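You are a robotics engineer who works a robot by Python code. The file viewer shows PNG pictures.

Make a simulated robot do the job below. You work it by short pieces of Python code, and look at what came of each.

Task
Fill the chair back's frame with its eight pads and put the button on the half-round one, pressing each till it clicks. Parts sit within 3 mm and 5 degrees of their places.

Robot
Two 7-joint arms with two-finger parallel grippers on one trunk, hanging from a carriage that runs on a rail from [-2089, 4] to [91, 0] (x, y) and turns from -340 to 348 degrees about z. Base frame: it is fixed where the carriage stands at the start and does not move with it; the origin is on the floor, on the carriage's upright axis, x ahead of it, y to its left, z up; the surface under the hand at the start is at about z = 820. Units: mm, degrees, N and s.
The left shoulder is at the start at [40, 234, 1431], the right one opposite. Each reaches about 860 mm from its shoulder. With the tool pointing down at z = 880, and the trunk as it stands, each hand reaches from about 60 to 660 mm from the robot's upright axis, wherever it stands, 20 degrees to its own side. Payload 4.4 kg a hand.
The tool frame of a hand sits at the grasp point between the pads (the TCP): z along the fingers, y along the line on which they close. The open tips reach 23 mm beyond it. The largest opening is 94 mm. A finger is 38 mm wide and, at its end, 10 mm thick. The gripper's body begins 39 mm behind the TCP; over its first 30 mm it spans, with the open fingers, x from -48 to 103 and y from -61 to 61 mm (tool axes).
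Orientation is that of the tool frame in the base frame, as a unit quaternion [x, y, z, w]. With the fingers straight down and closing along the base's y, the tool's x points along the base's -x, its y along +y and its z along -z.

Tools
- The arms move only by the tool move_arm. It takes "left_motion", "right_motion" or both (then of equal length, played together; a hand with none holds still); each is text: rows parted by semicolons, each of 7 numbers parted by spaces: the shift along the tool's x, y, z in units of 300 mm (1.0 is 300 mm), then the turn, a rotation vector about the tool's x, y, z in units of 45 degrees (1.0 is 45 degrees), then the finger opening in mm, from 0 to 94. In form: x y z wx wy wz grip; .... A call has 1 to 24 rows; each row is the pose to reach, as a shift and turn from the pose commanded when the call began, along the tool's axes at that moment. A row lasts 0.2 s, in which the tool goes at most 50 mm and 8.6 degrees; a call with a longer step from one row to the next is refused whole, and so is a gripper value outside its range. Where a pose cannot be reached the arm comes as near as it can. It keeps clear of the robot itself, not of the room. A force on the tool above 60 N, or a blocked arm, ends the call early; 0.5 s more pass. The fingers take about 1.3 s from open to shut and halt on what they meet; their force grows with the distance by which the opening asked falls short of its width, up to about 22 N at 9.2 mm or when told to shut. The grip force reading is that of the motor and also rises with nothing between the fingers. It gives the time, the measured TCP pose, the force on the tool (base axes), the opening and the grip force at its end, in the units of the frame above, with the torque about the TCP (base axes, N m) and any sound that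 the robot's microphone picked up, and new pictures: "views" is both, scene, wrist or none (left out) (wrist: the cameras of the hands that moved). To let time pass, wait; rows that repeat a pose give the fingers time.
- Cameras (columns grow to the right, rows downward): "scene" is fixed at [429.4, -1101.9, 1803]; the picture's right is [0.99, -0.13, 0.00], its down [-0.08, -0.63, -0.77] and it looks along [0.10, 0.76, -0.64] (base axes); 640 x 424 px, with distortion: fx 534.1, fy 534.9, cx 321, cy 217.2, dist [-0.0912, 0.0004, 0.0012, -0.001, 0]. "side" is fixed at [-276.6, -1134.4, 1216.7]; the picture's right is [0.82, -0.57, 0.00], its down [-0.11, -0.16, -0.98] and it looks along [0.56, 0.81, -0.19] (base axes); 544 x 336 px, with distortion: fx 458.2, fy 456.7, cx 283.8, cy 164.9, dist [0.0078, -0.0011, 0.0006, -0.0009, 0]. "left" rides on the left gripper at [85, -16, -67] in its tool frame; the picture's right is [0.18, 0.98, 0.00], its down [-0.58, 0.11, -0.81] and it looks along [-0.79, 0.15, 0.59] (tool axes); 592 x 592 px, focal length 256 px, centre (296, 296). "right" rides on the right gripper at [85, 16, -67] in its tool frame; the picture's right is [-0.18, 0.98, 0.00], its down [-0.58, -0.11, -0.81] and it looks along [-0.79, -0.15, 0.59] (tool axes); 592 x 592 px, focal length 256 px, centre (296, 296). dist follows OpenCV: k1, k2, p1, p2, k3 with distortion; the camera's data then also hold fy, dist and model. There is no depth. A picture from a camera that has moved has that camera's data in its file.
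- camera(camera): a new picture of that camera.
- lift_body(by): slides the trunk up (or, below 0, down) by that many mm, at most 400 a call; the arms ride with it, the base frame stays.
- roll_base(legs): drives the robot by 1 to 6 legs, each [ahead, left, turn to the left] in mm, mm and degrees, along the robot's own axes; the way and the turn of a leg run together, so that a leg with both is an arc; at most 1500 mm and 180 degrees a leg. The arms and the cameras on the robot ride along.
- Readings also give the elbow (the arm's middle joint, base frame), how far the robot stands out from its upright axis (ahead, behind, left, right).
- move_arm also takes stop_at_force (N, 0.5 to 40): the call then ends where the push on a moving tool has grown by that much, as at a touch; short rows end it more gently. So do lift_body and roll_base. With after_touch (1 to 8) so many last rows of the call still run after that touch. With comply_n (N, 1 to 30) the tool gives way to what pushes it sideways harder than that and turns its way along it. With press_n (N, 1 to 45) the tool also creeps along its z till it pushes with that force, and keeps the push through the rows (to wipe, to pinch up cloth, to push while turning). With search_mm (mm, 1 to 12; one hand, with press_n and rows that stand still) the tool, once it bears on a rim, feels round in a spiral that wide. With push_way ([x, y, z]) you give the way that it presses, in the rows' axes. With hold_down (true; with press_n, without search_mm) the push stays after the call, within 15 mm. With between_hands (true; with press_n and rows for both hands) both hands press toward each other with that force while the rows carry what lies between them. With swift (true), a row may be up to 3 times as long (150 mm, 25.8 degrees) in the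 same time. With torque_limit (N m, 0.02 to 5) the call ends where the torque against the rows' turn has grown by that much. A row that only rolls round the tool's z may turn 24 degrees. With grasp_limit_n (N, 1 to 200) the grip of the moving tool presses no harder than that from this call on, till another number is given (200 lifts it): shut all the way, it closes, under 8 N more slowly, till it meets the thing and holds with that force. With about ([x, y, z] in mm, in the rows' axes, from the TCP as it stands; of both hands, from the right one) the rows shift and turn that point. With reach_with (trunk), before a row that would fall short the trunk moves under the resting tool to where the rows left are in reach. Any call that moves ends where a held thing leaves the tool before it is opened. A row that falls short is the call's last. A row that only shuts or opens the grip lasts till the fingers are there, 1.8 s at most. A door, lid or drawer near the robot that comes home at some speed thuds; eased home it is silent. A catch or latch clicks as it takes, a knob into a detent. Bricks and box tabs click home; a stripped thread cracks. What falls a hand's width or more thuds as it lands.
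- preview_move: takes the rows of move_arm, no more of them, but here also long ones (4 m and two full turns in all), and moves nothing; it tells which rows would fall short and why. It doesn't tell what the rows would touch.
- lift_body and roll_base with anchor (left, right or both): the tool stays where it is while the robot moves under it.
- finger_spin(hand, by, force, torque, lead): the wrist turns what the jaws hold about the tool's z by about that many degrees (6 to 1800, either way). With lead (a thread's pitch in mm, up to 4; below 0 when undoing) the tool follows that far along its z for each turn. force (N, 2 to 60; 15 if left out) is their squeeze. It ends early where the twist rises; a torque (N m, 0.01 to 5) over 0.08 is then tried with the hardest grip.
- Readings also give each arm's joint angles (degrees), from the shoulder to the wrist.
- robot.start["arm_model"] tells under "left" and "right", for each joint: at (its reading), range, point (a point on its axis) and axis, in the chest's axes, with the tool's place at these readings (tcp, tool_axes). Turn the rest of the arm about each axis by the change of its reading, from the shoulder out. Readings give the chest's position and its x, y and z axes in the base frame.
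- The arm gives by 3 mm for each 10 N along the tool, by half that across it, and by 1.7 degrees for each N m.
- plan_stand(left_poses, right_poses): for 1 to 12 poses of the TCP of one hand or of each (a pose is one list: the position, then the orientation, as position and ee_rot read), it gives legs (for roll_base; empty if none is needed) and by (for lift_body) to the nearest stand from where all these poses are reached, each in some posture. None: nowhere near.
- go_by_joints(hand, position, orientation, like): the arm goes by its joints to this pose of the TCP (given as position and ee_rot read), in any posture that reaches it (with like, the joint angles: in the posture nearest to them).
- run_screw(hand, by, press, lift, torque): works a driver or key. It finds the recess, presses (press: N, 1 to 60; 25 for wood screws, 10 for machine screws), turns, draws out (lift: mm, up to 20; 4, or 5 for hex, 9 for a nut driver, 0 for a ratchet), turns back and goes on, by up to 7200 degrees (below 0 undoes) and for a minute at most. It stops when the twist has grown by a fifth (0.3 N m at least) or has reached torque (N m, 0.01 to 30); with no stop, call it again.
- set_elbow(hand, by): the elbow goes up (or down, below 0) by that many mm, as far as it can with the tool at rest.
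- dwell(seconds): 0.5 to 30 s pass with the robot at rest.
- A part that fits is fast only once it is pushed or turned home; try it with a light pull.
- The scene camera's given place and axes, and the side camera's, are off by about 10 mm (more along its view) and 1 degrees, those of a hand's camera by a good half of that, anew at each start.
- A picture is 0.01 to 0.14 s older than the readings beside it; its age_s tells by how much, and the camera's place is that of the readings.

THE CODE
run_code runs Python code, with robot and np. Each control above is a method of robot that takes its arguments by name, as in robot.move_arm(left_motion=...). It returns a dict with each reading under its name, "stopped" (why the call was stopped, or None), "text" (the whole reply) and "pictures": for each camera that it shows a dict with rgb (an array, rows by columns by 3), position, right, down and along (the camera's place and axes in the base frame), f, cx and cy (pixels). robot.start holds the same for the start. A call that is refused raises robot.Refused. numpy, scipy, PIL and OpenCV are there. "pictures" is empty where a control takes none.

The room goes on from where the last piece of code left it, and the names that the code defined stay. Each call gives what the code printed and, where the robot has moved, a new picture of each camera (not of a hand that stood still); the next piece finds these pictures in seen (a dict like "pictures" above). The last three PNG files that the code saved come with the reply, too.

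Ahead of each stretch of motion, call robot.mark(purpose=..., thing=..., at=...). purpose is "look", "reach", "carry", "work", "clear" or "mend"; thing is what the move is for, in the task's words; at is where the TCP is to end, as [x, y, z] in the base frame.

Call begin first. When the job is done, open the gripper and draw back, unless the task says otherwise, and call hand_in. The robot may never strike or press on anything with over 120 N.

Request:
begin()

```text
The code runs in /workdir/runs/start0.
time_s: 0.0
left_position: [392.6, 313.0, 1060.7]
left_ee_rot: [0.0, 1.0, 0.0, 0.0]
left_wrist_force: [0.1, 0.5, 0.3]
left_ft_torque: [-0.02, 0.0, 0.0]
left_grip_width: 94.0
left_grip_force: 0.1
left_joint angles: [5.9, 30.2, -9.4, 118.1, 34.3, -115.0, 23.5]
left_elbow: [103.2, 419.3, 1109.3]
right_position: [569.9, -176.4, 1114.0]
right_ee_rot: [0.0, 1.0, 0.0, 0.0]
right_wrist_force: [-0.2, 0.1, 0.6]
right_ft_torque: [0.03, 0.02, 0.0]
right_grip_width: 94.1
right_grip_force: 0.1
right_joint angles: [44.0, 21.0, -39.5, 86.3, 42.7, -109.1, 37.1]
right_elbow: [304.6, -351.0, 1190.9]
trunk travel left (down, up): [-568.0, 202.0]
robot x, y, heading: [-3.1, 2.8, 0.1]
stands out: [623.0, 94.0, 495.0, 432.0]
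chest position: [0.2, -0.7, 1430.7]
chest axes: [[1.0, 0.0, 0.0], [0.0, 1.0, 0.0], [0.0, 0.0, 1.0]]
at 0 s; pictures: scene, right, left, side
```

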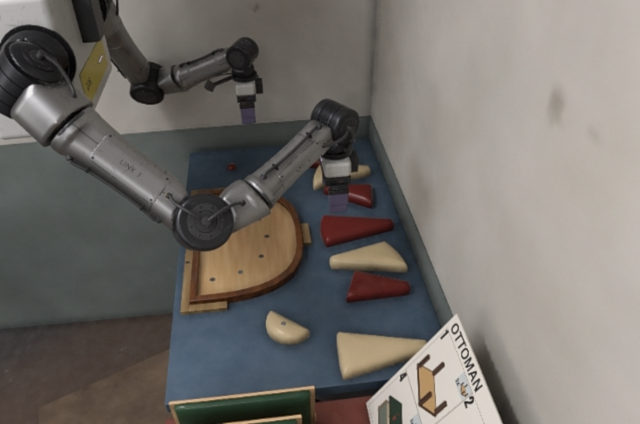

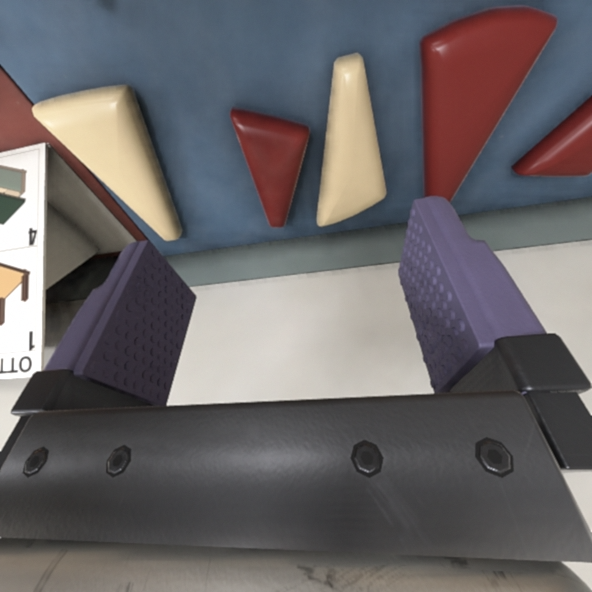

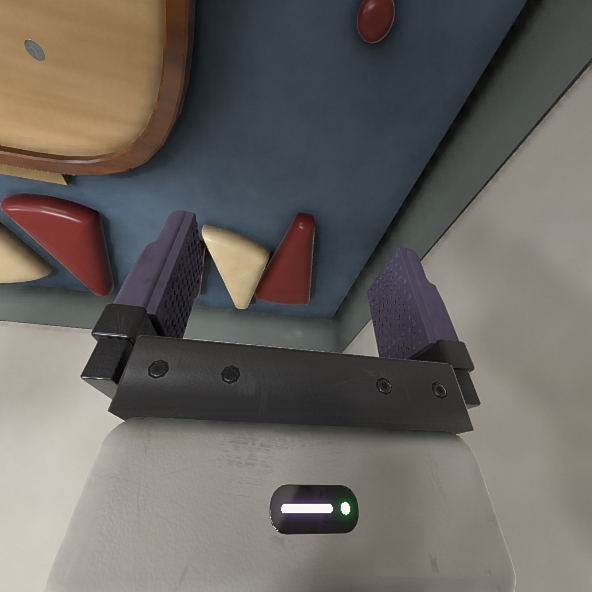

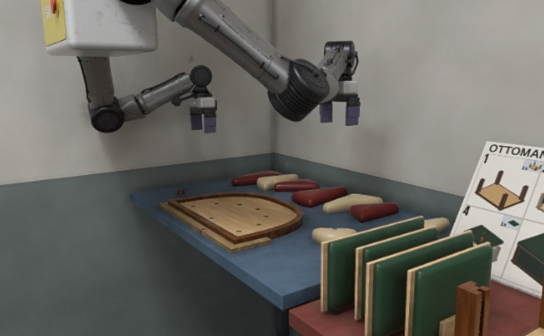

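```python
import numpy as np, cv2
from PIL import Image
S=robot.start
print(S.keys())
for k,p in S['pictures'].items():
    print(k,{a:(b if a!='rgb' else b.shape) for a,b in p.items()})
print(S['arm_model'])
def save(img,name,box=None,s=1):
    a=img if box is None else img[box[1]:box[3],box[0]:box[2]]
    Image.fromarray(cv2.resize(np.ascontiguousarray(a),None,fx=s,fy=s,interpolation=cv2.INTER_CUBIC)).save(name)
P0=S['pictures']
save(P0['scene']['rgb'],'a.png',(160,130,460,400),4)
save(P0['side']['rgb'],'b.png',(120,150,460,270),4)
```

```text
dict_keys(['stopped', 'text', 'time_s', 'left_position', 'left_ee_rot', 'left_wrist_force', 'left_ft_torque', 'left_grip_width', 'left_grip_force', 'left_joint angles', 'left_elbow', 'right_position', 'right_ee_rot', 'right_wrist_force', 'right_ft_torque', 'right_grip_width', 'right_grip_force', 'right_joint angles', 'right_elbow', 'trunk travel left (down, up)', 'robot x, y, heading', 'stands out', 'chest position', 'chest axes', 'pictures', 'arm_model'])
scene {'position': array([  429.4, -1101.9,  1803. ]), 'right': array([ 0.9912, -0.1327,  0.    ]), 'down': array([-0.0847, -0.6326, -0.7698]), 'along': array([ 0.1022,  0.763 , -0.6383]), 'f': 534.1, 'cx': 321.0, 'cy': 217.2, 'fy': 534.9, 'dist': array([-0.0912,  0.0004,  0.0012, -0.001 ,  0.    ]), 'model': 'radial', 'age_s': 0.054, 'rgb': (424, 640, 3)}
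right {'position': array([ 484.3, -161.9, 1182.2]), 'right': array([0.184 , 0.9829, 0.    ]), 'down': array([ 0.5811, -0.1089,  0.8065]), 'along': array([ 0.7928, -0.1484, -0.5912]), 'f': 256.4, 'cx': 296.0, 'cy': 296.0, 'age_s': 0.043, 'rgb': (592, 592, 3)}
left {'position': array([ 307.5,  296.4, 1129. ]), 'right': array([-1.836e-01,  9.830e-01,  5.000e-04]), 'down': array([0.5827, 0.1084, 0.8054]), 'along': array([ 0.7917,  0.1481, -0.5927]), 'f': 256.4, 'cx': 296.0, 'cy': 296.0, 'age_s': 0.051, 'rgb': (592, 592, 3)}
side {'position': array([ -276.6, -1134.4,  1216.7]), 'right': array([ 0.8212, -0.5706,  0.    ]), 'down': array([-0.1087, -0.1565, -0.9817]), 'along': array([ 0.5601,  0.8062, -0.1905]), 'f': 458.2, 'cx': 283.8, 'cy': 164.9, 'fy': 456.7, 'dist': array([ 0.0078, -0.0011,  0.0006, -0.0009,  0.    ]), 'model': 'radial', 'age_s': 0.104, 'rgb': (336, 544, 3)}
{'left': {'at': [5.93, 30.18, -9.4, 118.09, 34.26, -115.02, 23.5], 'range': [[-66.0, 170.0], [-23.0, 147.0], [-147.0, 147.0], [2.0, 144.0], [-164.0, 164.0], [-115.0, 115.0], [-172.0, 172.0]], 'point': [[40.0, 161.4, 0.0], [40.0, 234.4, 0.0], [50.0, 290.8, -96.6], [104.4, 418.2, -321.4], [208.0, 392.4, -300.7], [392.0, 312.4, -207.2], [392.0, 312.4, -262.2]], 'axis': [[0.0, -1.0, 0.0], [0.9946, 0.0, 0.1033], [-0.0893, -0.5027, 0.8598], [-0.1112, -0.8529, -0.5102], [-0.8311, 0.3612, -0.4228], [-0.3986, -0.9171, 0.0], [0.0002, 0.0, 1.0]], 'slides': [False, False, False, False, False, False, False], 'tcp': [391.9, 312.4, -369.2], 'tool_axes': [[-1.0, -0.0001, 0.0002], [-0.0001, 1.0, 0.0], [-0.0002, 0.0, -1.0]]}, 'right': {'at': [43.96, 21.02, -39.51, 86.32, 42.67, -109.11, 37.07], 'range': [[-66.0, 170.0], [-23.0, 147.0], [-147.0, 147.0], [2.0, 144.0], [-164.0, 164.0], [-115.0, 115.0], [-172.0, 172.0]], 'point':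 [[40.0, -161.4, 0.0], [40.0, -234.3, 0.0], [112.8, -274.7, -75.5], [305.0, -350.1, -240.0], [402.3, -303.2, -227.6], [569.2, -177.1, -155.1], [569.2, -177.1, -210.1]], 'axis': [[0.0, -1.0, 0.0], [-0.7198, 0.0, -0.6942], [0.648, -0.3588, -0.6719], [0.2658, -0.7201, 0.6409], [0.7539, 0.5697, 0.3274], [0.6027, -0.7979, 0.0006], [0.0004, -0.0004, -1.0]], 'slides': [False, False, False, False, False, False, False], 'tcp': [569.2, -177.2, -317.1], 'tool_axes': [[-1.0, 0.0, -0.0004], [0.0, 1.0, -0.0004], [0.0004, -0.0004, -1.0]]}}
at 0 s; pictures: a.png, b.png
```

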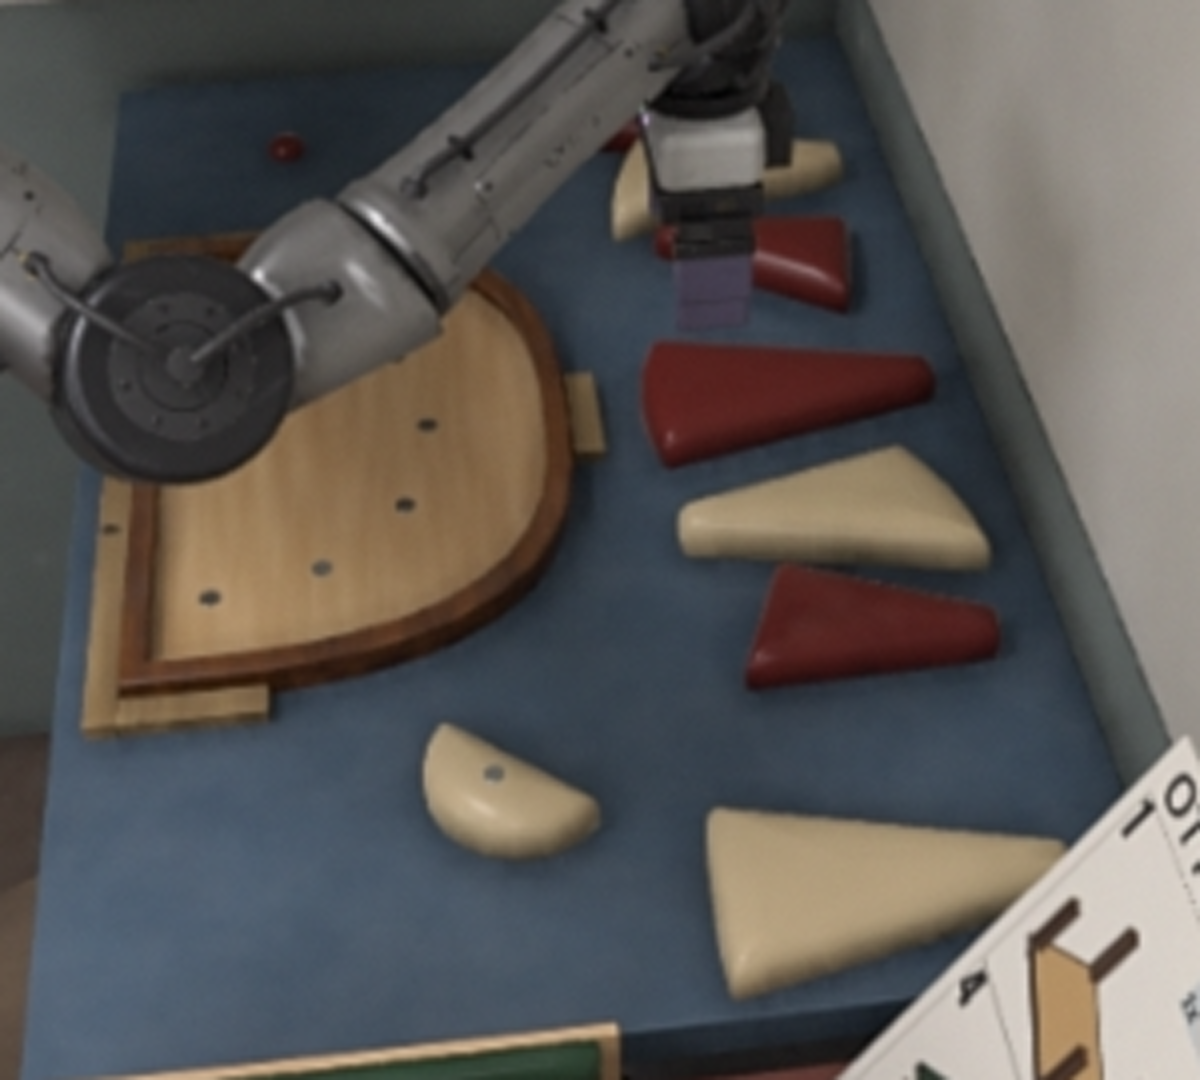

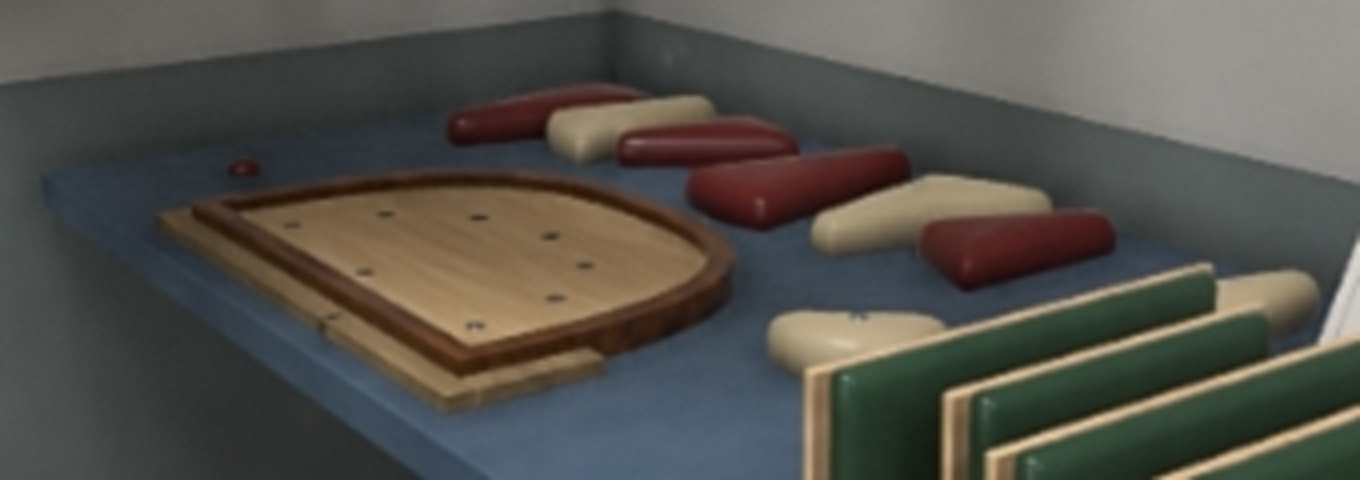

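```python
from scipy.spatial.transform import Rotation as Rot
def avgpic(cam,n=8):
    ps=[robot.camera(camera=cam)['pictures'][cam] for _ in range(n)]
    p=dict(ps[-1]); p['rgb']=np.clip(np.mean([q['rgb'].astype(float) for q in ps],0)+.5,0,255).astype(np.uint8)
    p['sd']=np.std([q['rgb'].astype(float) for q in ps],0).mean()
    return p
def camR(p): return np.array([p['right'],p['down'],p['along']],float)
def proj(p,X):
    X=np.asarray(X,float); sh=X.shape[:-1]
    c=(X.reshape(-1,3)-p['position'])@camR(p).T
    x=c[:,0]/c[:,2]; y=c[:,1]/c[:,2]
    if 'dist' in p:
        k1,k2,p1,p2,k3=p['dist']; r2=x*x+y*y; g=1+k1*r2+k2*r2*r2+k3*r2**3
        x,y=x*g+2*p1*x*y+p2*(r2+2*x*x), y*g+p1*(r2+2*y*y)+2*p2*x*y
    uv=np.stack([p['f']*x+p['cx'],p.get('fy',p['f'])*y+p['cy']],-1)
    uv[c[:,2]<=0]=-1000
    return uv.reshape(sh+(2,))
def ray(p,uv):
    uv=np.asarray(uv,float).reshape(-1,2)
    K=np.array([[p['f'],0,p['cx']],[0,p.get('fy',p['f']),p['cy']],[0,0,1]])
    n=cv2.undistortPoints(uv.reshape(-1,1,2),K,np.array(p.get('dist',np.zeros(5)),float)).reshape(-1,2)
    d=np.c_[n,np.ones(len(n))]@camR(p)
    return d/np.linalg.norm(d,axis=1,keepdims=True)
def hit(p,uv,z):
    d=ray(p,uv); t=(z-p['position'][2])/d[:,2]
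    return p['position']+d*t[:,None]
def tri(obs):
    A=np.zeros((3,3));b=np.zeros(3)
    for p,uv in obs:
        d=ray(p,uv)[0];M=np.eye(3)-np.outer(d,d);A+=M;b+=M@p['position']
    X=np.linalg.solve(A,b)
    return X,[np.round(proj(p,X)-uv,1) for p,uv in obs]
def ortho(p,z,x0,x1,y0,y1,s=1.5,grid=50):
    # picture: right=+x, up=+y
    xs=x0+np.arange(int((x1-x0)*s))/s; ys=y1-np.arange(int((y1-y0)*s))/s
    X,Y=np.meshgrid(xs,ys); uv=proj(p,np.stack([X,Y,np.full_like(X,z)],-1)).astype(np.float32)
    im=cv2.remap(p['rgb'],uv[...,0],uv[...,1],cv2.INTER_CUBIC)
    if grid:
        ov=im.copy()
        for x in range(int(np.ceil(x0/grid)*grid),int(x1),grid):
            cv2.line(ov,(int((x-x0)*s),0),(int((x-x0)*s),im.shape[0]),(255,255,255),1); cv2.putText(im,str(x),(int((x-x0)*s)+2,12),0,.4,(255,255,0),1);cv2.putText(ov,str(x),(int((x-x0)*s)+2,12),0,.4,(255,255,0),1)
        for y in range(int(np.ceil(y0/grid)*grid),int(y1),grid):
            cv2.line(ov,(0,int((y1-y)*s)),(im.shape[1],int((y1-y)*s)),(255,255,255),1); cv2.putText(im,str(y),(2,int((y1-y)*s)-2),0,.4,(255,255,0),1);cv2.putText(ov,str(y),(2,int((y1-y)*s)-2),0,.4,(255,255,0),1)
        im=cv2.addWeighted(im,.75,ov,.25,0)
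    return im
A0={c:avgpic(c) for c in ['scene','side','left','right']}
print({c:A0[c]['sd'] for c in A0})
save(ortho(A0['scene'],835,130,850,-480,520,1.2),'a.png')
save(ortho(A0['left'],835,130,850,-480,520,1.2),'b.png')
save(ortho(A0['right'],835,130,850,-480,520,1.2),'c.png')
```

```text
{'scene': np.float64(0.6905272906274731), 'side': np.float64(0.6913117178452743), 'left': np.float64(6.592226913514667), 'right': np.float64(3.016059474051878)}
at 0 s; pictures: a.png, b.png, c.png
```

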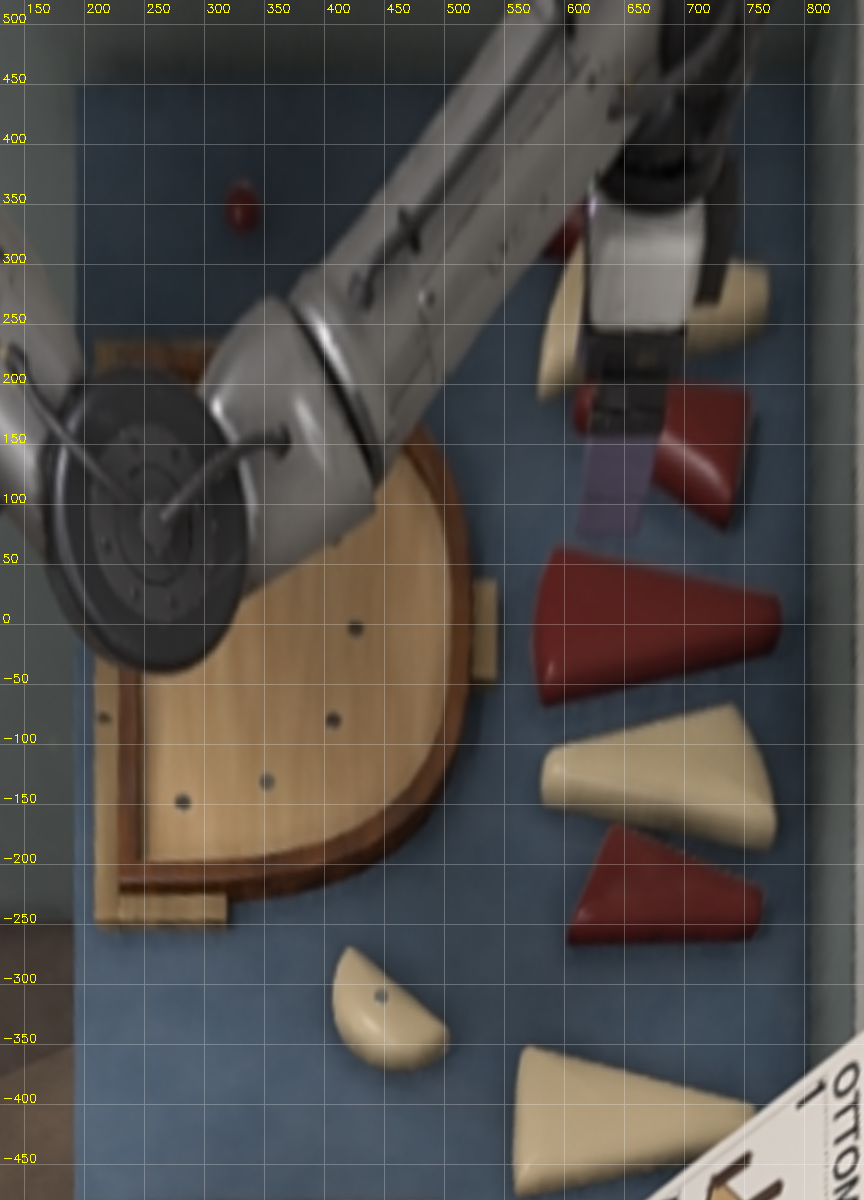

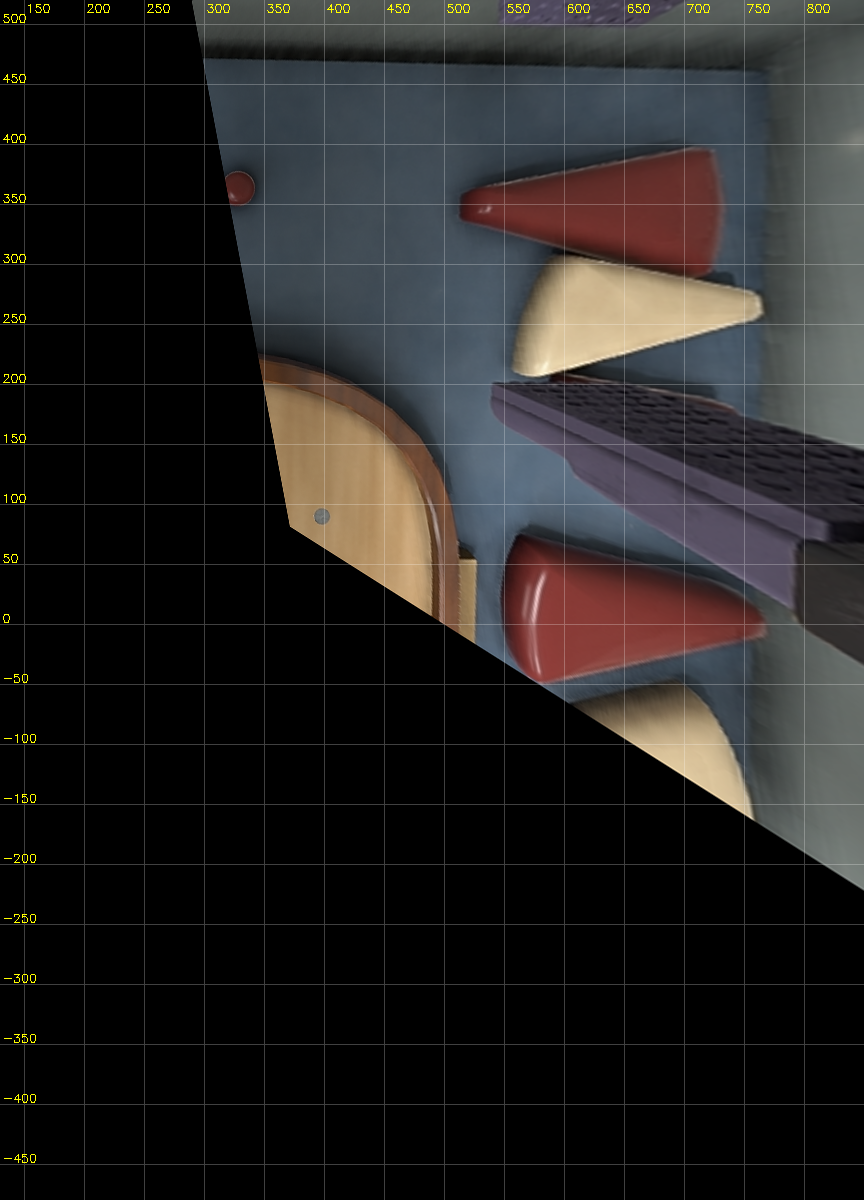

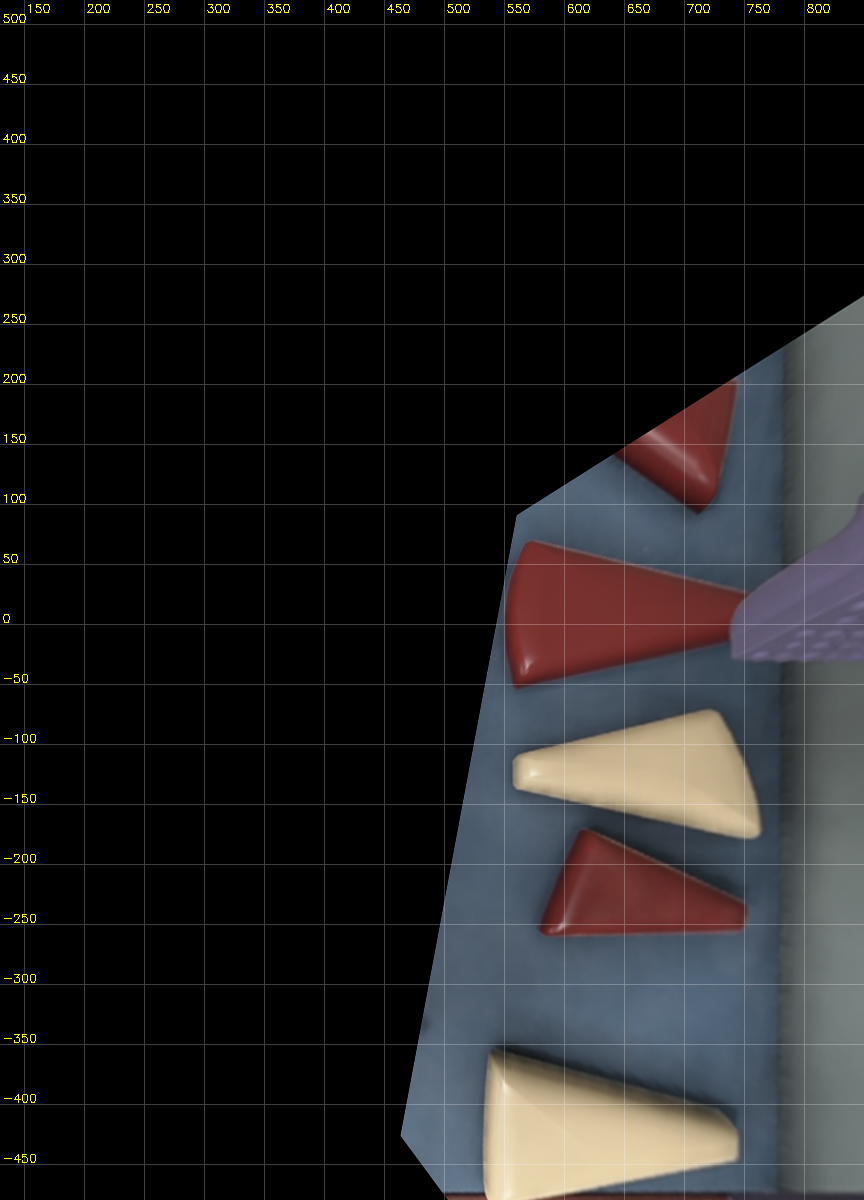

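```python
save(A0['right']['rgb'],'a.png',(0,0,592,280),2.6)
save(A0['left']['rgb'],'b.png',(0,0,450,340),3.2)
save(A0['side']['rgb'],'c.png',(220,160,420,250),7)
```

```text
at 0 s; pictures: a.png, b.png, c.png
```

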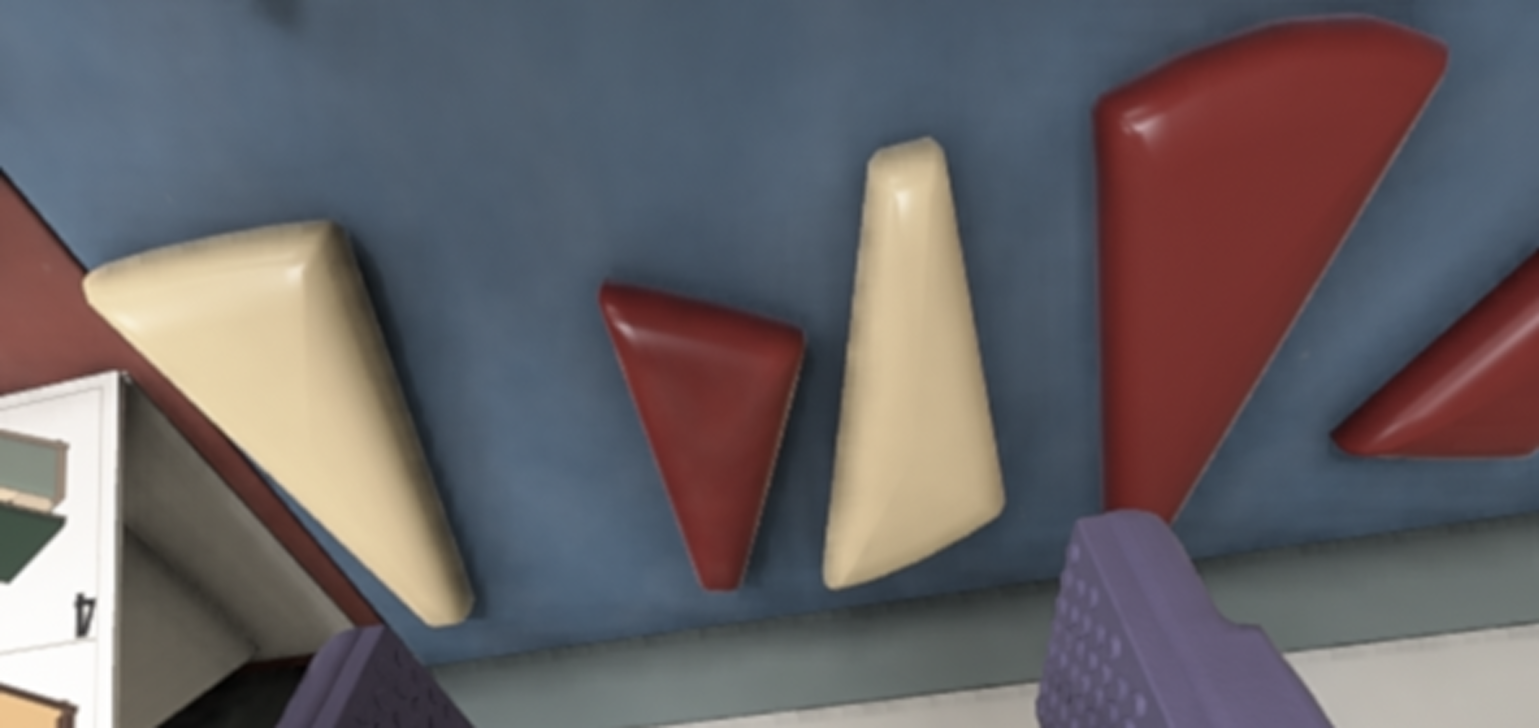

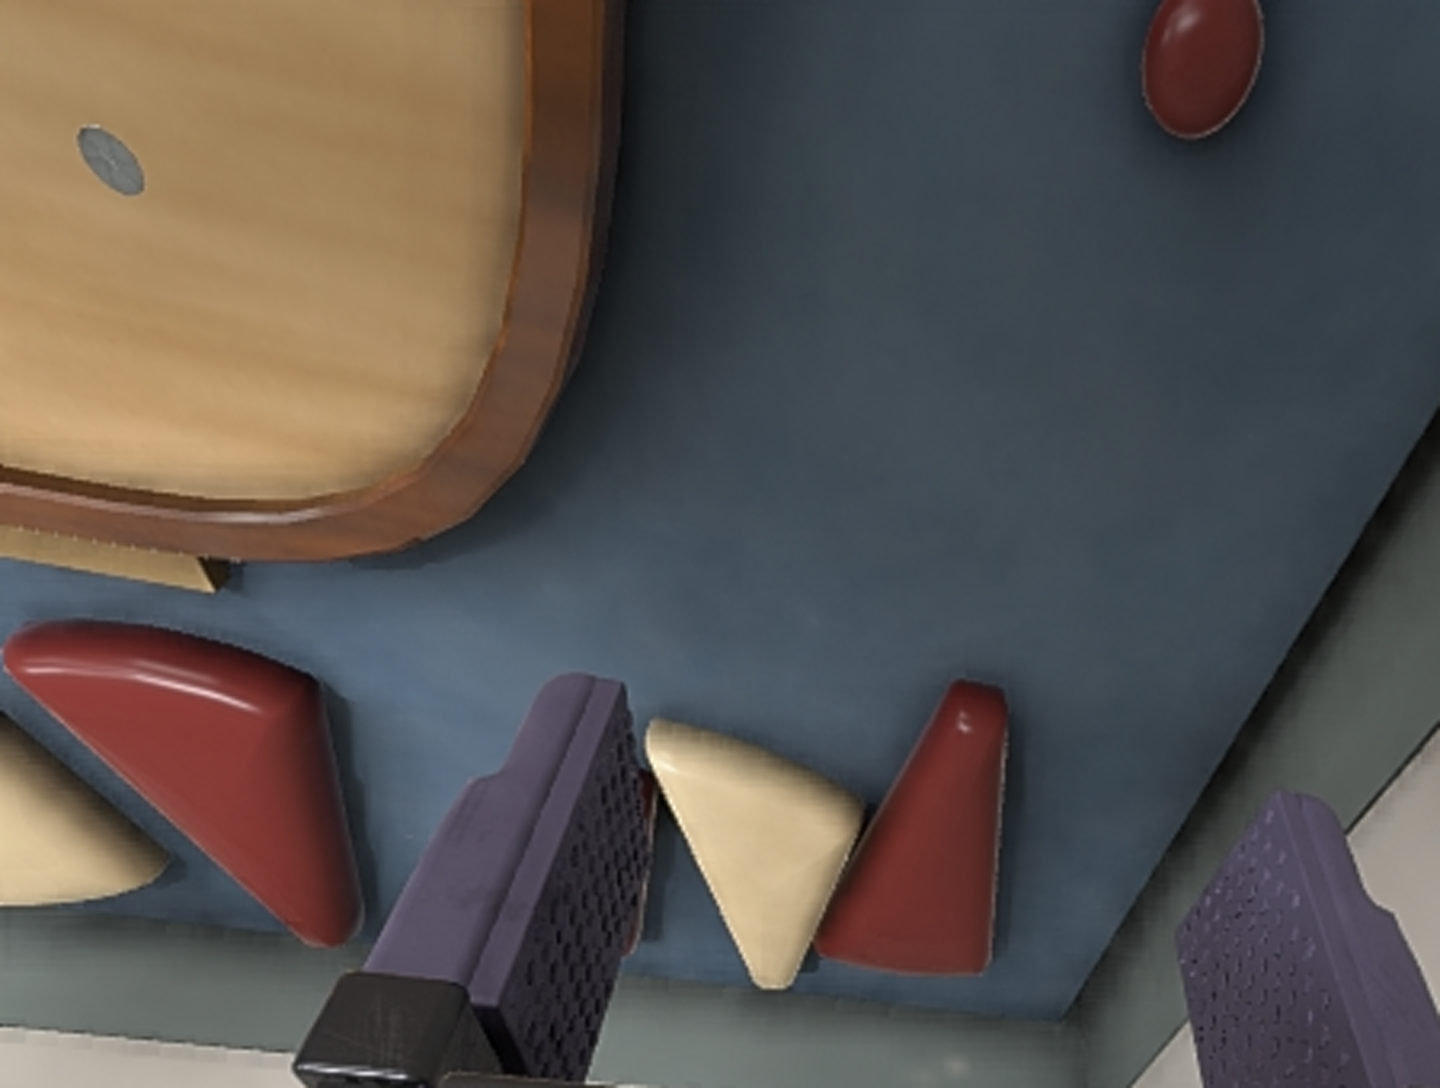

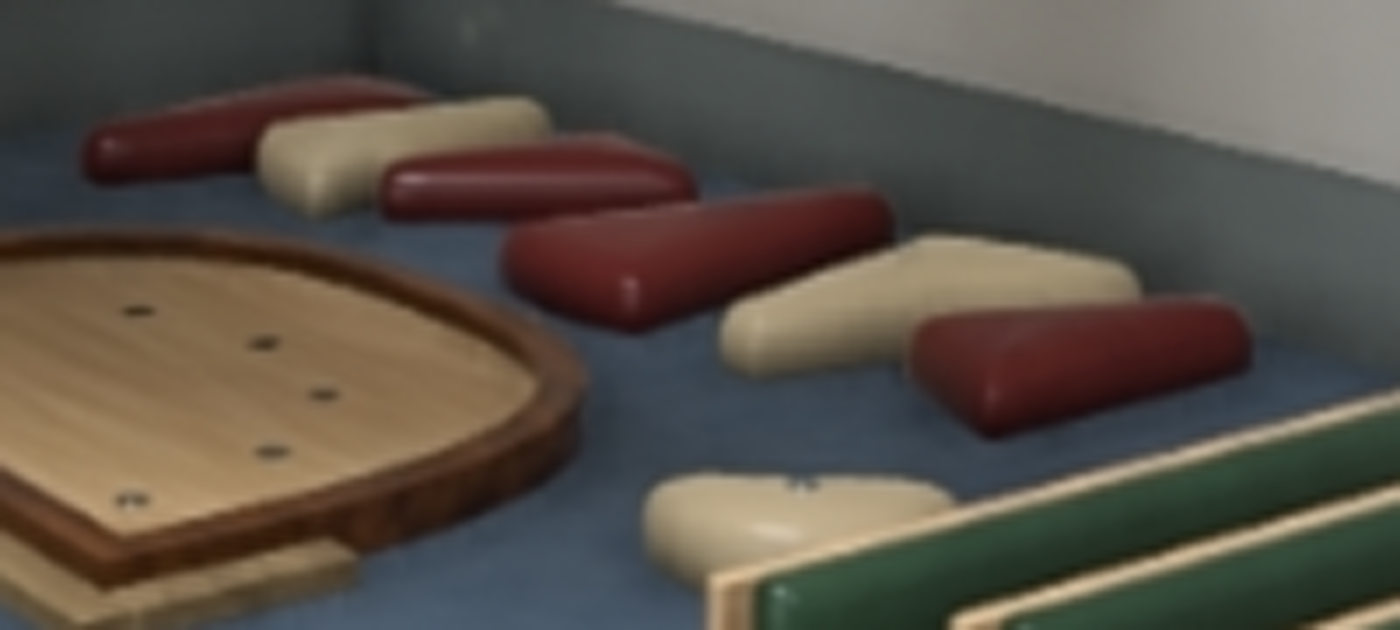

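```python
save(A0['scene']['rgb'],'a.png',None,2.4)
save(A0['side']['rgb'],'b.png',None,2.8)
def Ryaw(yaw): return Rot.from_euler('z',yaw,degrees=True)*Rot.from_quat([0,1,0,0])
def pose(x,y,z,yaw): return [x,y,z]+list(Ryaw(yaw).as_quat())
r=robot.plan_stand(right_poses=[pose(445,-325,860,-39),pose(275,0,870,90),pose(630,-420,860,0),pose(410,0,870,180),pose(665,-125,860,0),pose(340,115,870,51)],left_poses=[pose(635,345,860,0),pose(660,160,860,-10),pose(330,365,845,0),pose(275,0,890,-90),pose(340,-115,870,-231)])
print(r)
r=robot.preview_move(right_motion="0.4 -0.5 0.84 0 0 0.87 94")
print(r)
```

```text
{'stopped': None, 'text': 'legs: [[88.1, -0.2, 0.0]]\nby: -200.0', 'legs': [[88.1, -0.2, 0.0]], 'by': -200.0, 'pictures': {}}
{'stopped': None, 'text': 'every row is in reach', 'every row is in reach': '', 'pictures': {}}
at 0 s; pictures: scene, side, a.png, b.png
```

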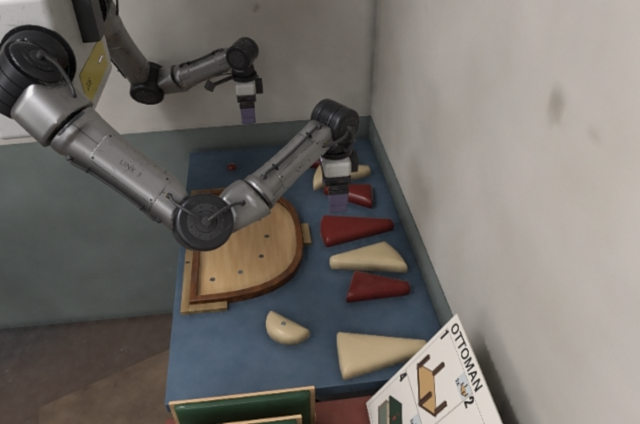

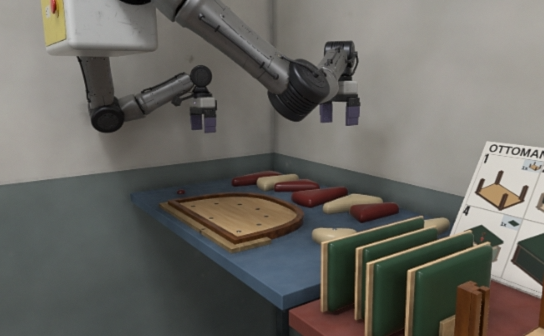

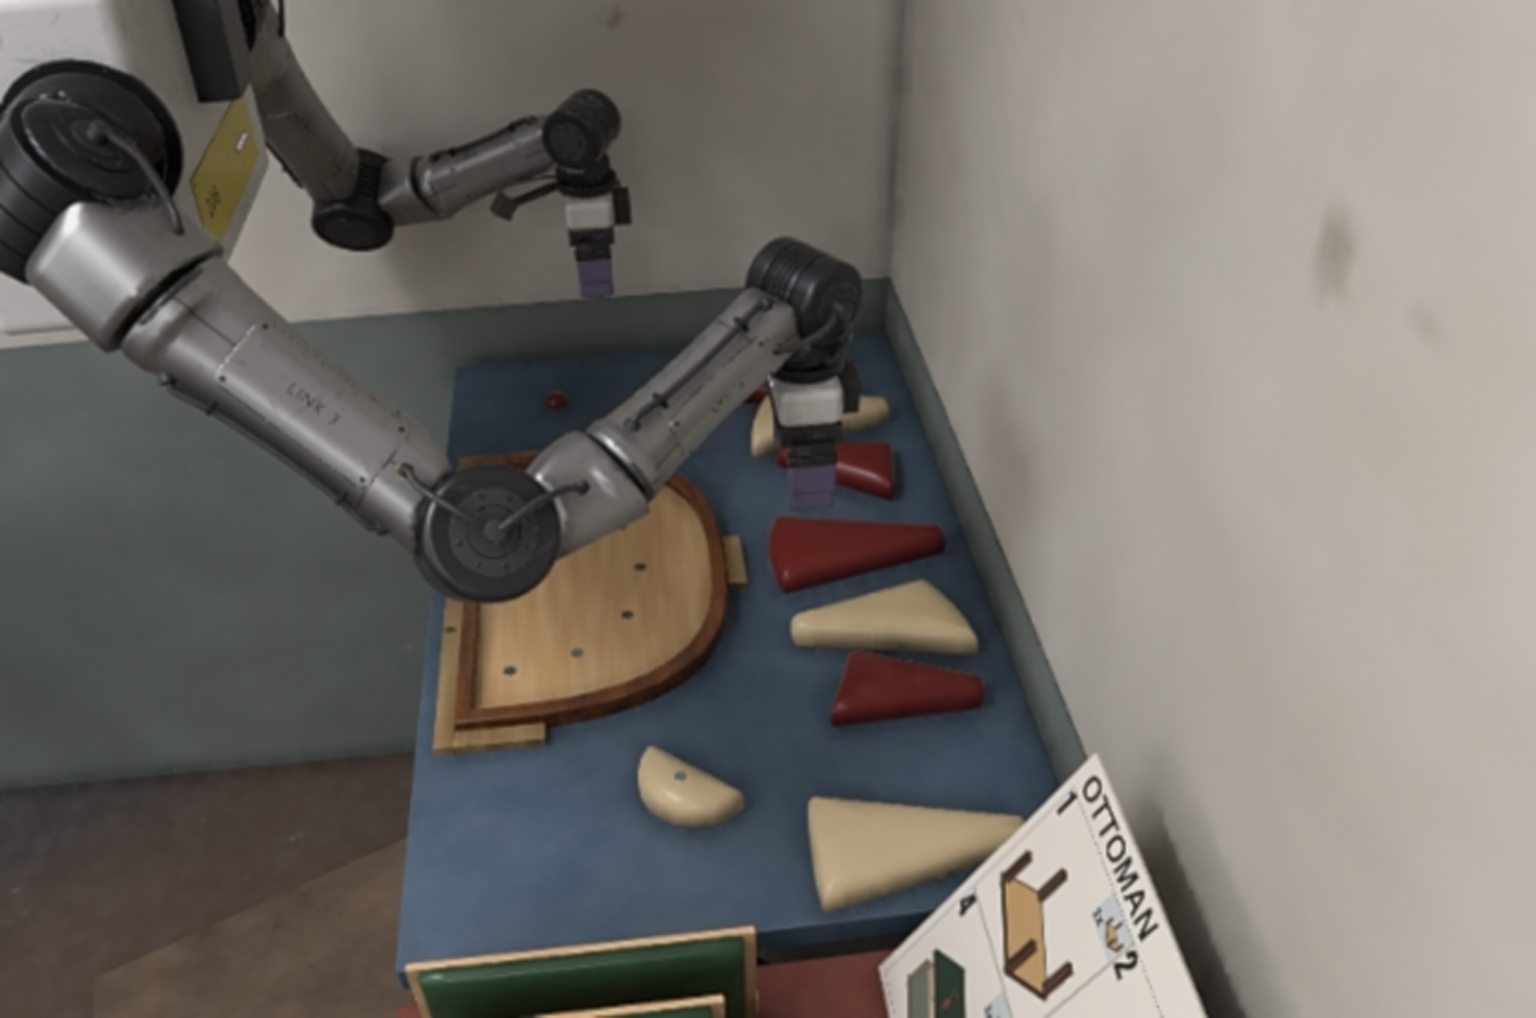

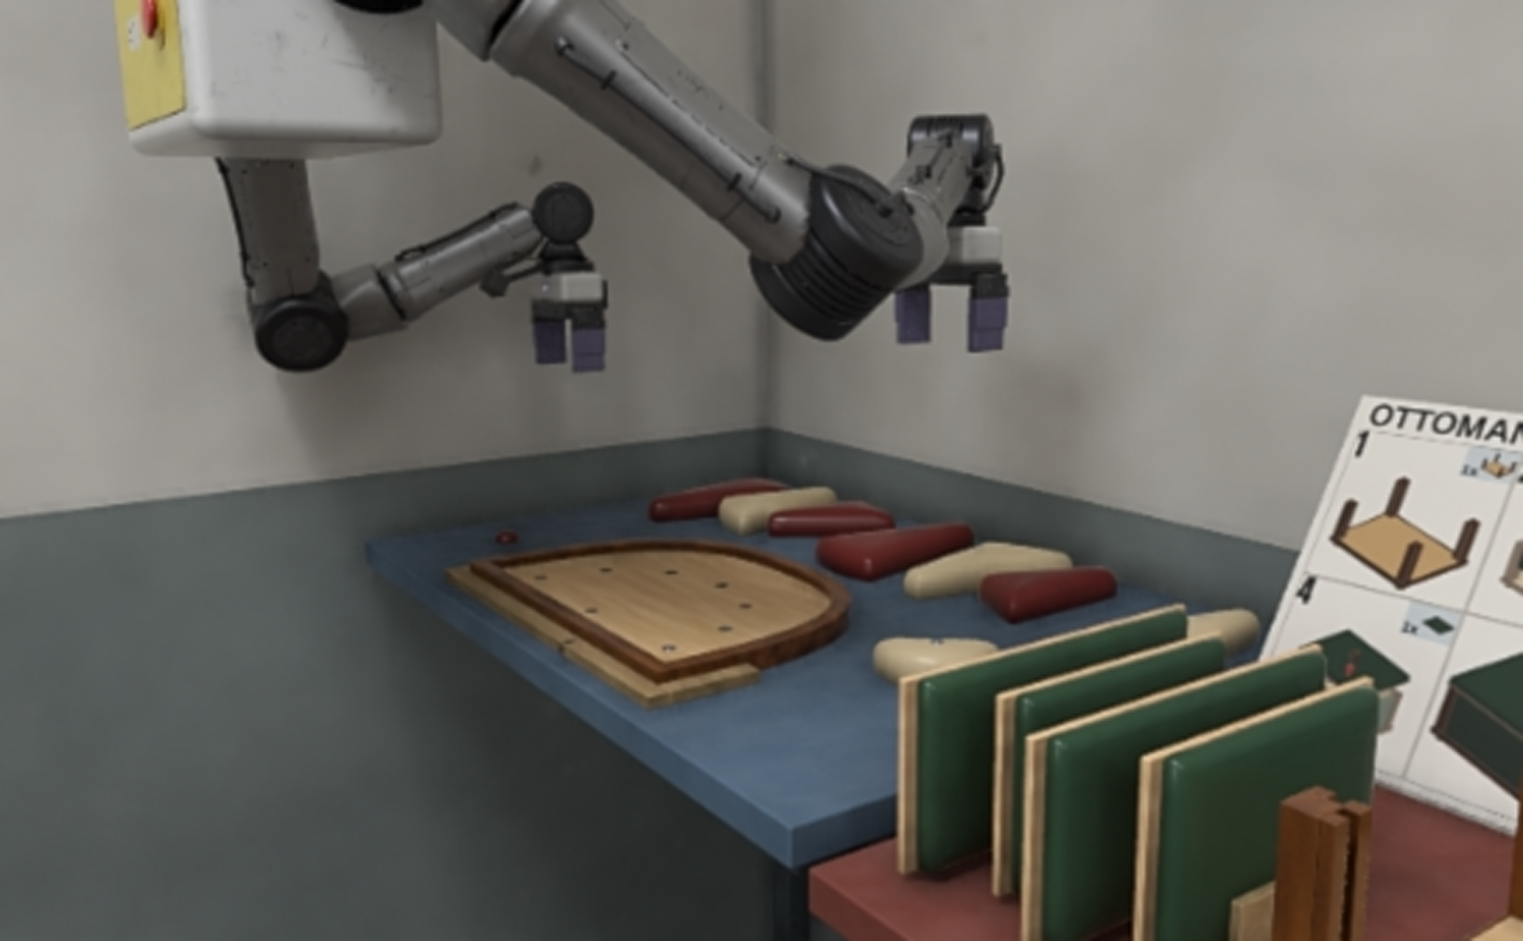

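```python
sc,sd=A0['scene'],A0['side']
def u(x,y,s,ox=0,oy=0): return np.array([(x+.5)/s-.5+ox,(y+.5)/s-.5+oy])
print('wall corner',tri([(sc,u(890,278,2.4)),(sd,u(767,428,2.8)),(A0['left'],np.array([337,357.]))]))
print('board top',tri([(sc,u(1096,754,2.4)),(sd,u(1363,395,2.8))]))
print('board bottom',tri([(sc,u(879,968,2.4)),(A0['right'],u(124,372,2.6))]))
print('green l',tri([(sc,u(406,966,2.4)),(sd,u(899,679,2.8))]))
print('green r',tri([(sc,u(754,928,2.4)),(sd,u(1178,604,2.8))]))
print('table nl',tri([(sc,u(397,968,2.4)),(sd,u(792,826,2.8))]))
print('table fl',tri([(sc,u(457,367,2.4)),(sd,u(366,542,2.8))]))
print('socket',tri([(sc,u(681,776,2.4)),(sd,u(937,641,2.8))]))
for a,b in [((510,670),(669,648)),((577,652),(725,629)),((627,614),(745,606)),((640,567),(721,585))]:
    print(tri([(sc,u(*a,2.4)),(sd,u(*b,2.8))]))
print(hit(A0['left'],[[591,62],[425,262]],900), hit(sc,[u(0,350,2.4),u(600,298,2.4)],900),hit(sd,[u(0,520,2.8),u(600,448,2.8)],900))
print(hit(A0['right'],[[591,240],[200,287]],900))
print(hit(A0['left'],[[525,0],[335,317]],820))
```

```text
wall corner (array([808.88084529, 487.78298191, 901.02116013]), [array([-1.5,  1.6]), array([ 2.3, -2. ]), array([ 2.9, -1.8])])
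board top (array([ 752.65419411, -514.5893851 , 1062.13438502]), [array([-0.9, -1.4]), array([1.1, 0.6])])
board bottom (array([ 589.31791472, -524.34981089,  808.60188   ]), [array([-5.4,  1.5]), array([7.3, 9.4])])
green l (array([ 219.91805824, -539.28009863,  924.67625545]), [array([-1. , -1.5]), array([1.4, 1.1])])
green r (array([ 489.50809632, -540.14889973,  926.85958321]), [array([-0.9, -1.5]), array([1.4, 0.9])])
table nl (array([ 185.39822903, -466.67463641,  805.33747052]), [array([-0.2, -0.4]), array([0.4, 0.3])])
table fl (array([186.54537692, 505.40967425, 799.53873797]), [array([0.1, 0.1]), array([-0.1, -0.1])])
socket (array([ 447.2946122 , -314.99175164,  843.19034574]), [array([-0.5, -0.7]), array([0.6, 0.5])])
(array([ 279.15697186, -129.14617885,  817.42696405]), [array([-0.3, -0.3]), array([0.3, 0.3])])
(array([ 350.70005105, -112.26330363,  817.94354446]), [array([-0.2, -0.3]), array([0.2, 0.2])])
(array([406.97806955, -60.31835207, 817.97110951]), [array([-0.2, -0.3]), array([0.2, 0.2])])
(array([425.33008204,  16.15557724, 818.57123601]), [array([-0.3, -0.4]), array([0.3, 0.3])])
[[315.89733026 500.03445116 900.        ]
 [511.22047782 502.16228489 900.        ]] [[-428.31386505  486.78914983  900.        ]
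 [ 401.02406011  497.87696364  900.        ]] [[-211.18871096  423.00181869  900.        ]
 [ 494.10202147  446.57330071  900.        ]]
[[ 807.04066309  208.16163584  900.        ]
 [ 804.76425983 -395.39590475  900.        ]]
[[298.36923363 479.29961368 820.        ]
 [783.62016658 476.22804329 820.        ]]
at 0 s; pictures: none, as the robot has not moved
```

```python
from scipy.interpolate import PchipInterpolator
from scipy.optimize import least_squares
last=dict(S)
LOG=[]
def meas(h,r=None):
    r=r or last
    return np.array(r[h+'_position'],float),Rot.from_quat(r[h+'_ee_rot'])
YAW={'left':0.,'right':0.}
CMD={h:meas(h) for h in YAW}
GR={'left':94.,'right':94.}
def yaw_of(R,near=0):
    v=R.apply([-1,0,0]); a=np.degrees(np.arctan2(v[1],v[0])); return near+(a-near+180)%360-180
def upd(r):
    global last
    for k,v in r.items():
        if k not in('pictures',): last[k]=v
    LOG.append({k:v for k,v in r.items() if k!='pictures'})
def brief(h,r):
    p,R=meas(h); z=R.apply([0,0,1])
    extra={k:v for k,v in r.items() if k not in S and k!='pictures'}
    print(f"t={last['time_s']} {h} p={p} yaw={yaw_of(R,YAW[h]):.2f} tilt={np.round(np.degrees(z[:2]),2)} F={last[h+'_wrist_force']} T={last[h+'_ft_torque']} w={last[h+'_grip_width']} gf={last[h+'_grip_force']}\n   j={last[h+'_joint angles']} elbow={last[h+'_elbow']} out={last['stands out']} chest={last['chest position']} stopped={r['stopped']} {extra}")
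def mkrows(h,poses):
    p0,R0=CMD[h]; rows=[]; prev=np.zeros(3)
    for (x,y,z,yaw,g) in poses:
        d=R0.inv().apply(np.array([x,y,z])-p0)/300
        w=(R0.inv()*Ryaw(yaw)).as_rotvec(degrees=True)
        n=np.linalg.norm(w)
        if n>1e-6:
            w2=w*(n-360)/n
            if np.linalg.norm(w2-prev)<np.linalg.norm(w-prev): w=w2
        prev=w
        rows.append(' '.join(f'{v:.5f}' for v in list(d)+list(w/45))+f' {g:.1f}')
    return '; '.join(rows)
def path(h,wps,v=40.,w=7.8,start=None):
    # flowing path through waypoints (x,y,z,yaw,grip)
    W=np.array([start if start is not None else list(CMD[h][0])+[YAW[h],GR[h]]]+[list(a) for a in wps],float)
    seg=np.maximum(np.maximum(np.linalg.norm(np.diff(W[:,:3],axis=0),axis=1)/v,abs(np.diff(W[:,3]))/w),.05)
    t=np.r_[0,np.cumsum(seg)]; f=PchipInterpolator(t,W,axis=0)
    D=f(np.linspace(0,t[-1],600))
    c=np.r_[0,np.cumsum(np.maximum(np.maximum(np.linalg.norm(np.diff(D[:,:3],axis=0),axis=1)/v,abs(np.diff(D[:,3]))/w),1e-6))]
    n=2
    while True:
        k=np.arange(n); st=np.minimum(1,np.minimum((k+1)*.45,(n-k)*.35))
        if st.sum()>=c[-1]: break
        n+=1
    s=np.cumsum(st)/st.sum()*c[-1]
    return np.stack([np.interp(s,c,D[:,i]) for i in range(5)],1)
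def play(h,poses,quiet=False,**kw):
    poses=np.array(poses,float); n=int(np.ceil(len(poses)/24))
    for ch in np.array_split(poses,n):
        r=robot.move_arm(**{h+'_motion':mkrows(h,ch)},**kw); upd(r)
        GR[h]=ch[-1][4]
        if r['stopped'] or 'press_n' in kw or 'comply_n' in kw:
            CMD[h]=meas(h); YAW[h]=yaw_of(CMD[h][1],ch[-1][3])
        else:
            CMD[h]=(ch[-1][:3].copy(),Ryaw(ch[-1][3])); YAW[h]=ch[-1][3]
        if r['stopped']: break
    if not quiet: brief(h,r)
    return r
def prev(h,poses):
    poses=np.array(poses); idx=np.unique(np.linspace(0,len(poses)-1,min(24,len(poses))).round().astype(int))
    return robot.preview_move(**{h+'_motion':mkrows(h,poses[idx])})['text']
def go(h,wps,v=40.,w=7.8,check=True,**kw):
    ps=path(h,wps,v,w)
    if check:
        t=prev(h,ps)
        if 'every row is in reach' not in t:
            print('NOT MOVED:',t); return None
    return play(h,ps,**kw)
V={}
def snap(name,cam,n=6):
    p=avgpic(cam,n); p['cam']=cam
    if cam in YAW: p['tp'],p['tR']=meas(cam); p['w']=last[cam+'_grip_width']
    V[name]=p; return p
for c in A0:
    A0[c]['cam']=c
    if c in YAW: A0[c]['tp'],A0[c]['tR']=meas(c); A0[c]['w']=94.
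V.update(sc0=A0['scene'],sd0=A0['side'],l0=A0['left'],r0=A0['right'])
robot.mark(purpose='reach',thing='half-round pad',at=[443,-325,856])
r=go('right',[(425,-308,985,-39,94)])
print(r['text'])
snap('r1','right');snap('sc1','scene');snap('sd1','side')
for k in ['r0','r1']:
    p=V[k]; print(p['tR'].inv().apply(p['position']-p['tp']), p['tR'].inv().apply(camR(p)).round(4))
```

```text
t=2.1 right p=[ 424.4 -309.7  986.2] yaw=-38.79 tilt=[0.25 0.03] F=[-1.2, 0.3, 0.8] T=[0.03, 0.02, 0.03] w=94.1 gf=0.0
   j=[14.8, 41.7, -32.6, 103.8, 42.7, -92.5, 72.2] elbow=[140.1, -473.3, 1156.2] out=[478.0, 94.0, 495.0, 555.0] chest=[0.3, -0.7, 1430.4] stopped=None {"right joints allow a turn about the tool's z of": [160.0, -260.0]}
time_s: 2.1
left_position: [392.8, 313.1, 1060.8]
left_ee_rot: [0.0, 1.0, 0.0, 0.0]
left_wrist_force: [-0.1, 0.1, -0.3]
left_ft_torque: [-0.01, 0.0, -0.01]
left_grip_width: 94.0
left_grip_force: 0.1
left_joint angles: [5.9, 30.2, -9.4, 118.1, 34.3, -115.1, 23.5]
left_elbow: [101.8, 416.5, 1109.1]
right_position: [424.4, -309.7, 986.2]
right_ee_rot: [0.332, 0.943, 0.001, 0.002]
right_wrist_force: [-1.2, 0.3, 0.8]
right_ft_torque: [0.03, 0.02, 0.03]
right_grip_width: 94.1
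right_grip_force: 0.0
right_joint angles: [14.8, 41.7, -32.6, 103.8, 42.7, -92.5, 72.2]
right_elbow: [140.1, -473.3, 1156.2]
right joints allow a turn about the tool's z of: [160.0, -260.0]
trunk travel left (down, up): [-568.0, 202.0]
robot x, y, heading: [-3.1, 2.8, 0.1]
stands out: [478.0, 94.0, 495.0, 555.0]
chest position: [0.3, -0.7, 1430.4]
chest axes: [[1.0, 0.0, 0.0001], [0.0, 1.0, 0.0001], [-0.0001, -0.0001, 1.0]]
[ 85.6  14.5 -68.2] [[-0.184   0.9829  0.    ]
 [-0.5811 -0.1089 -0.8065]
 [-0.7928 -0.1484  0.5912]]
[ 86.13143661  16.64992366 -67.01496601] [[-1.846e-01  9.828e-01  4.000e-04]
 [-5.813e-01 -1.089e-01 -8.064e-01]
 [-7.924e-01 -1.491e-01  5.914e-01]]
at 2 s; pictures: scene, right, side
```

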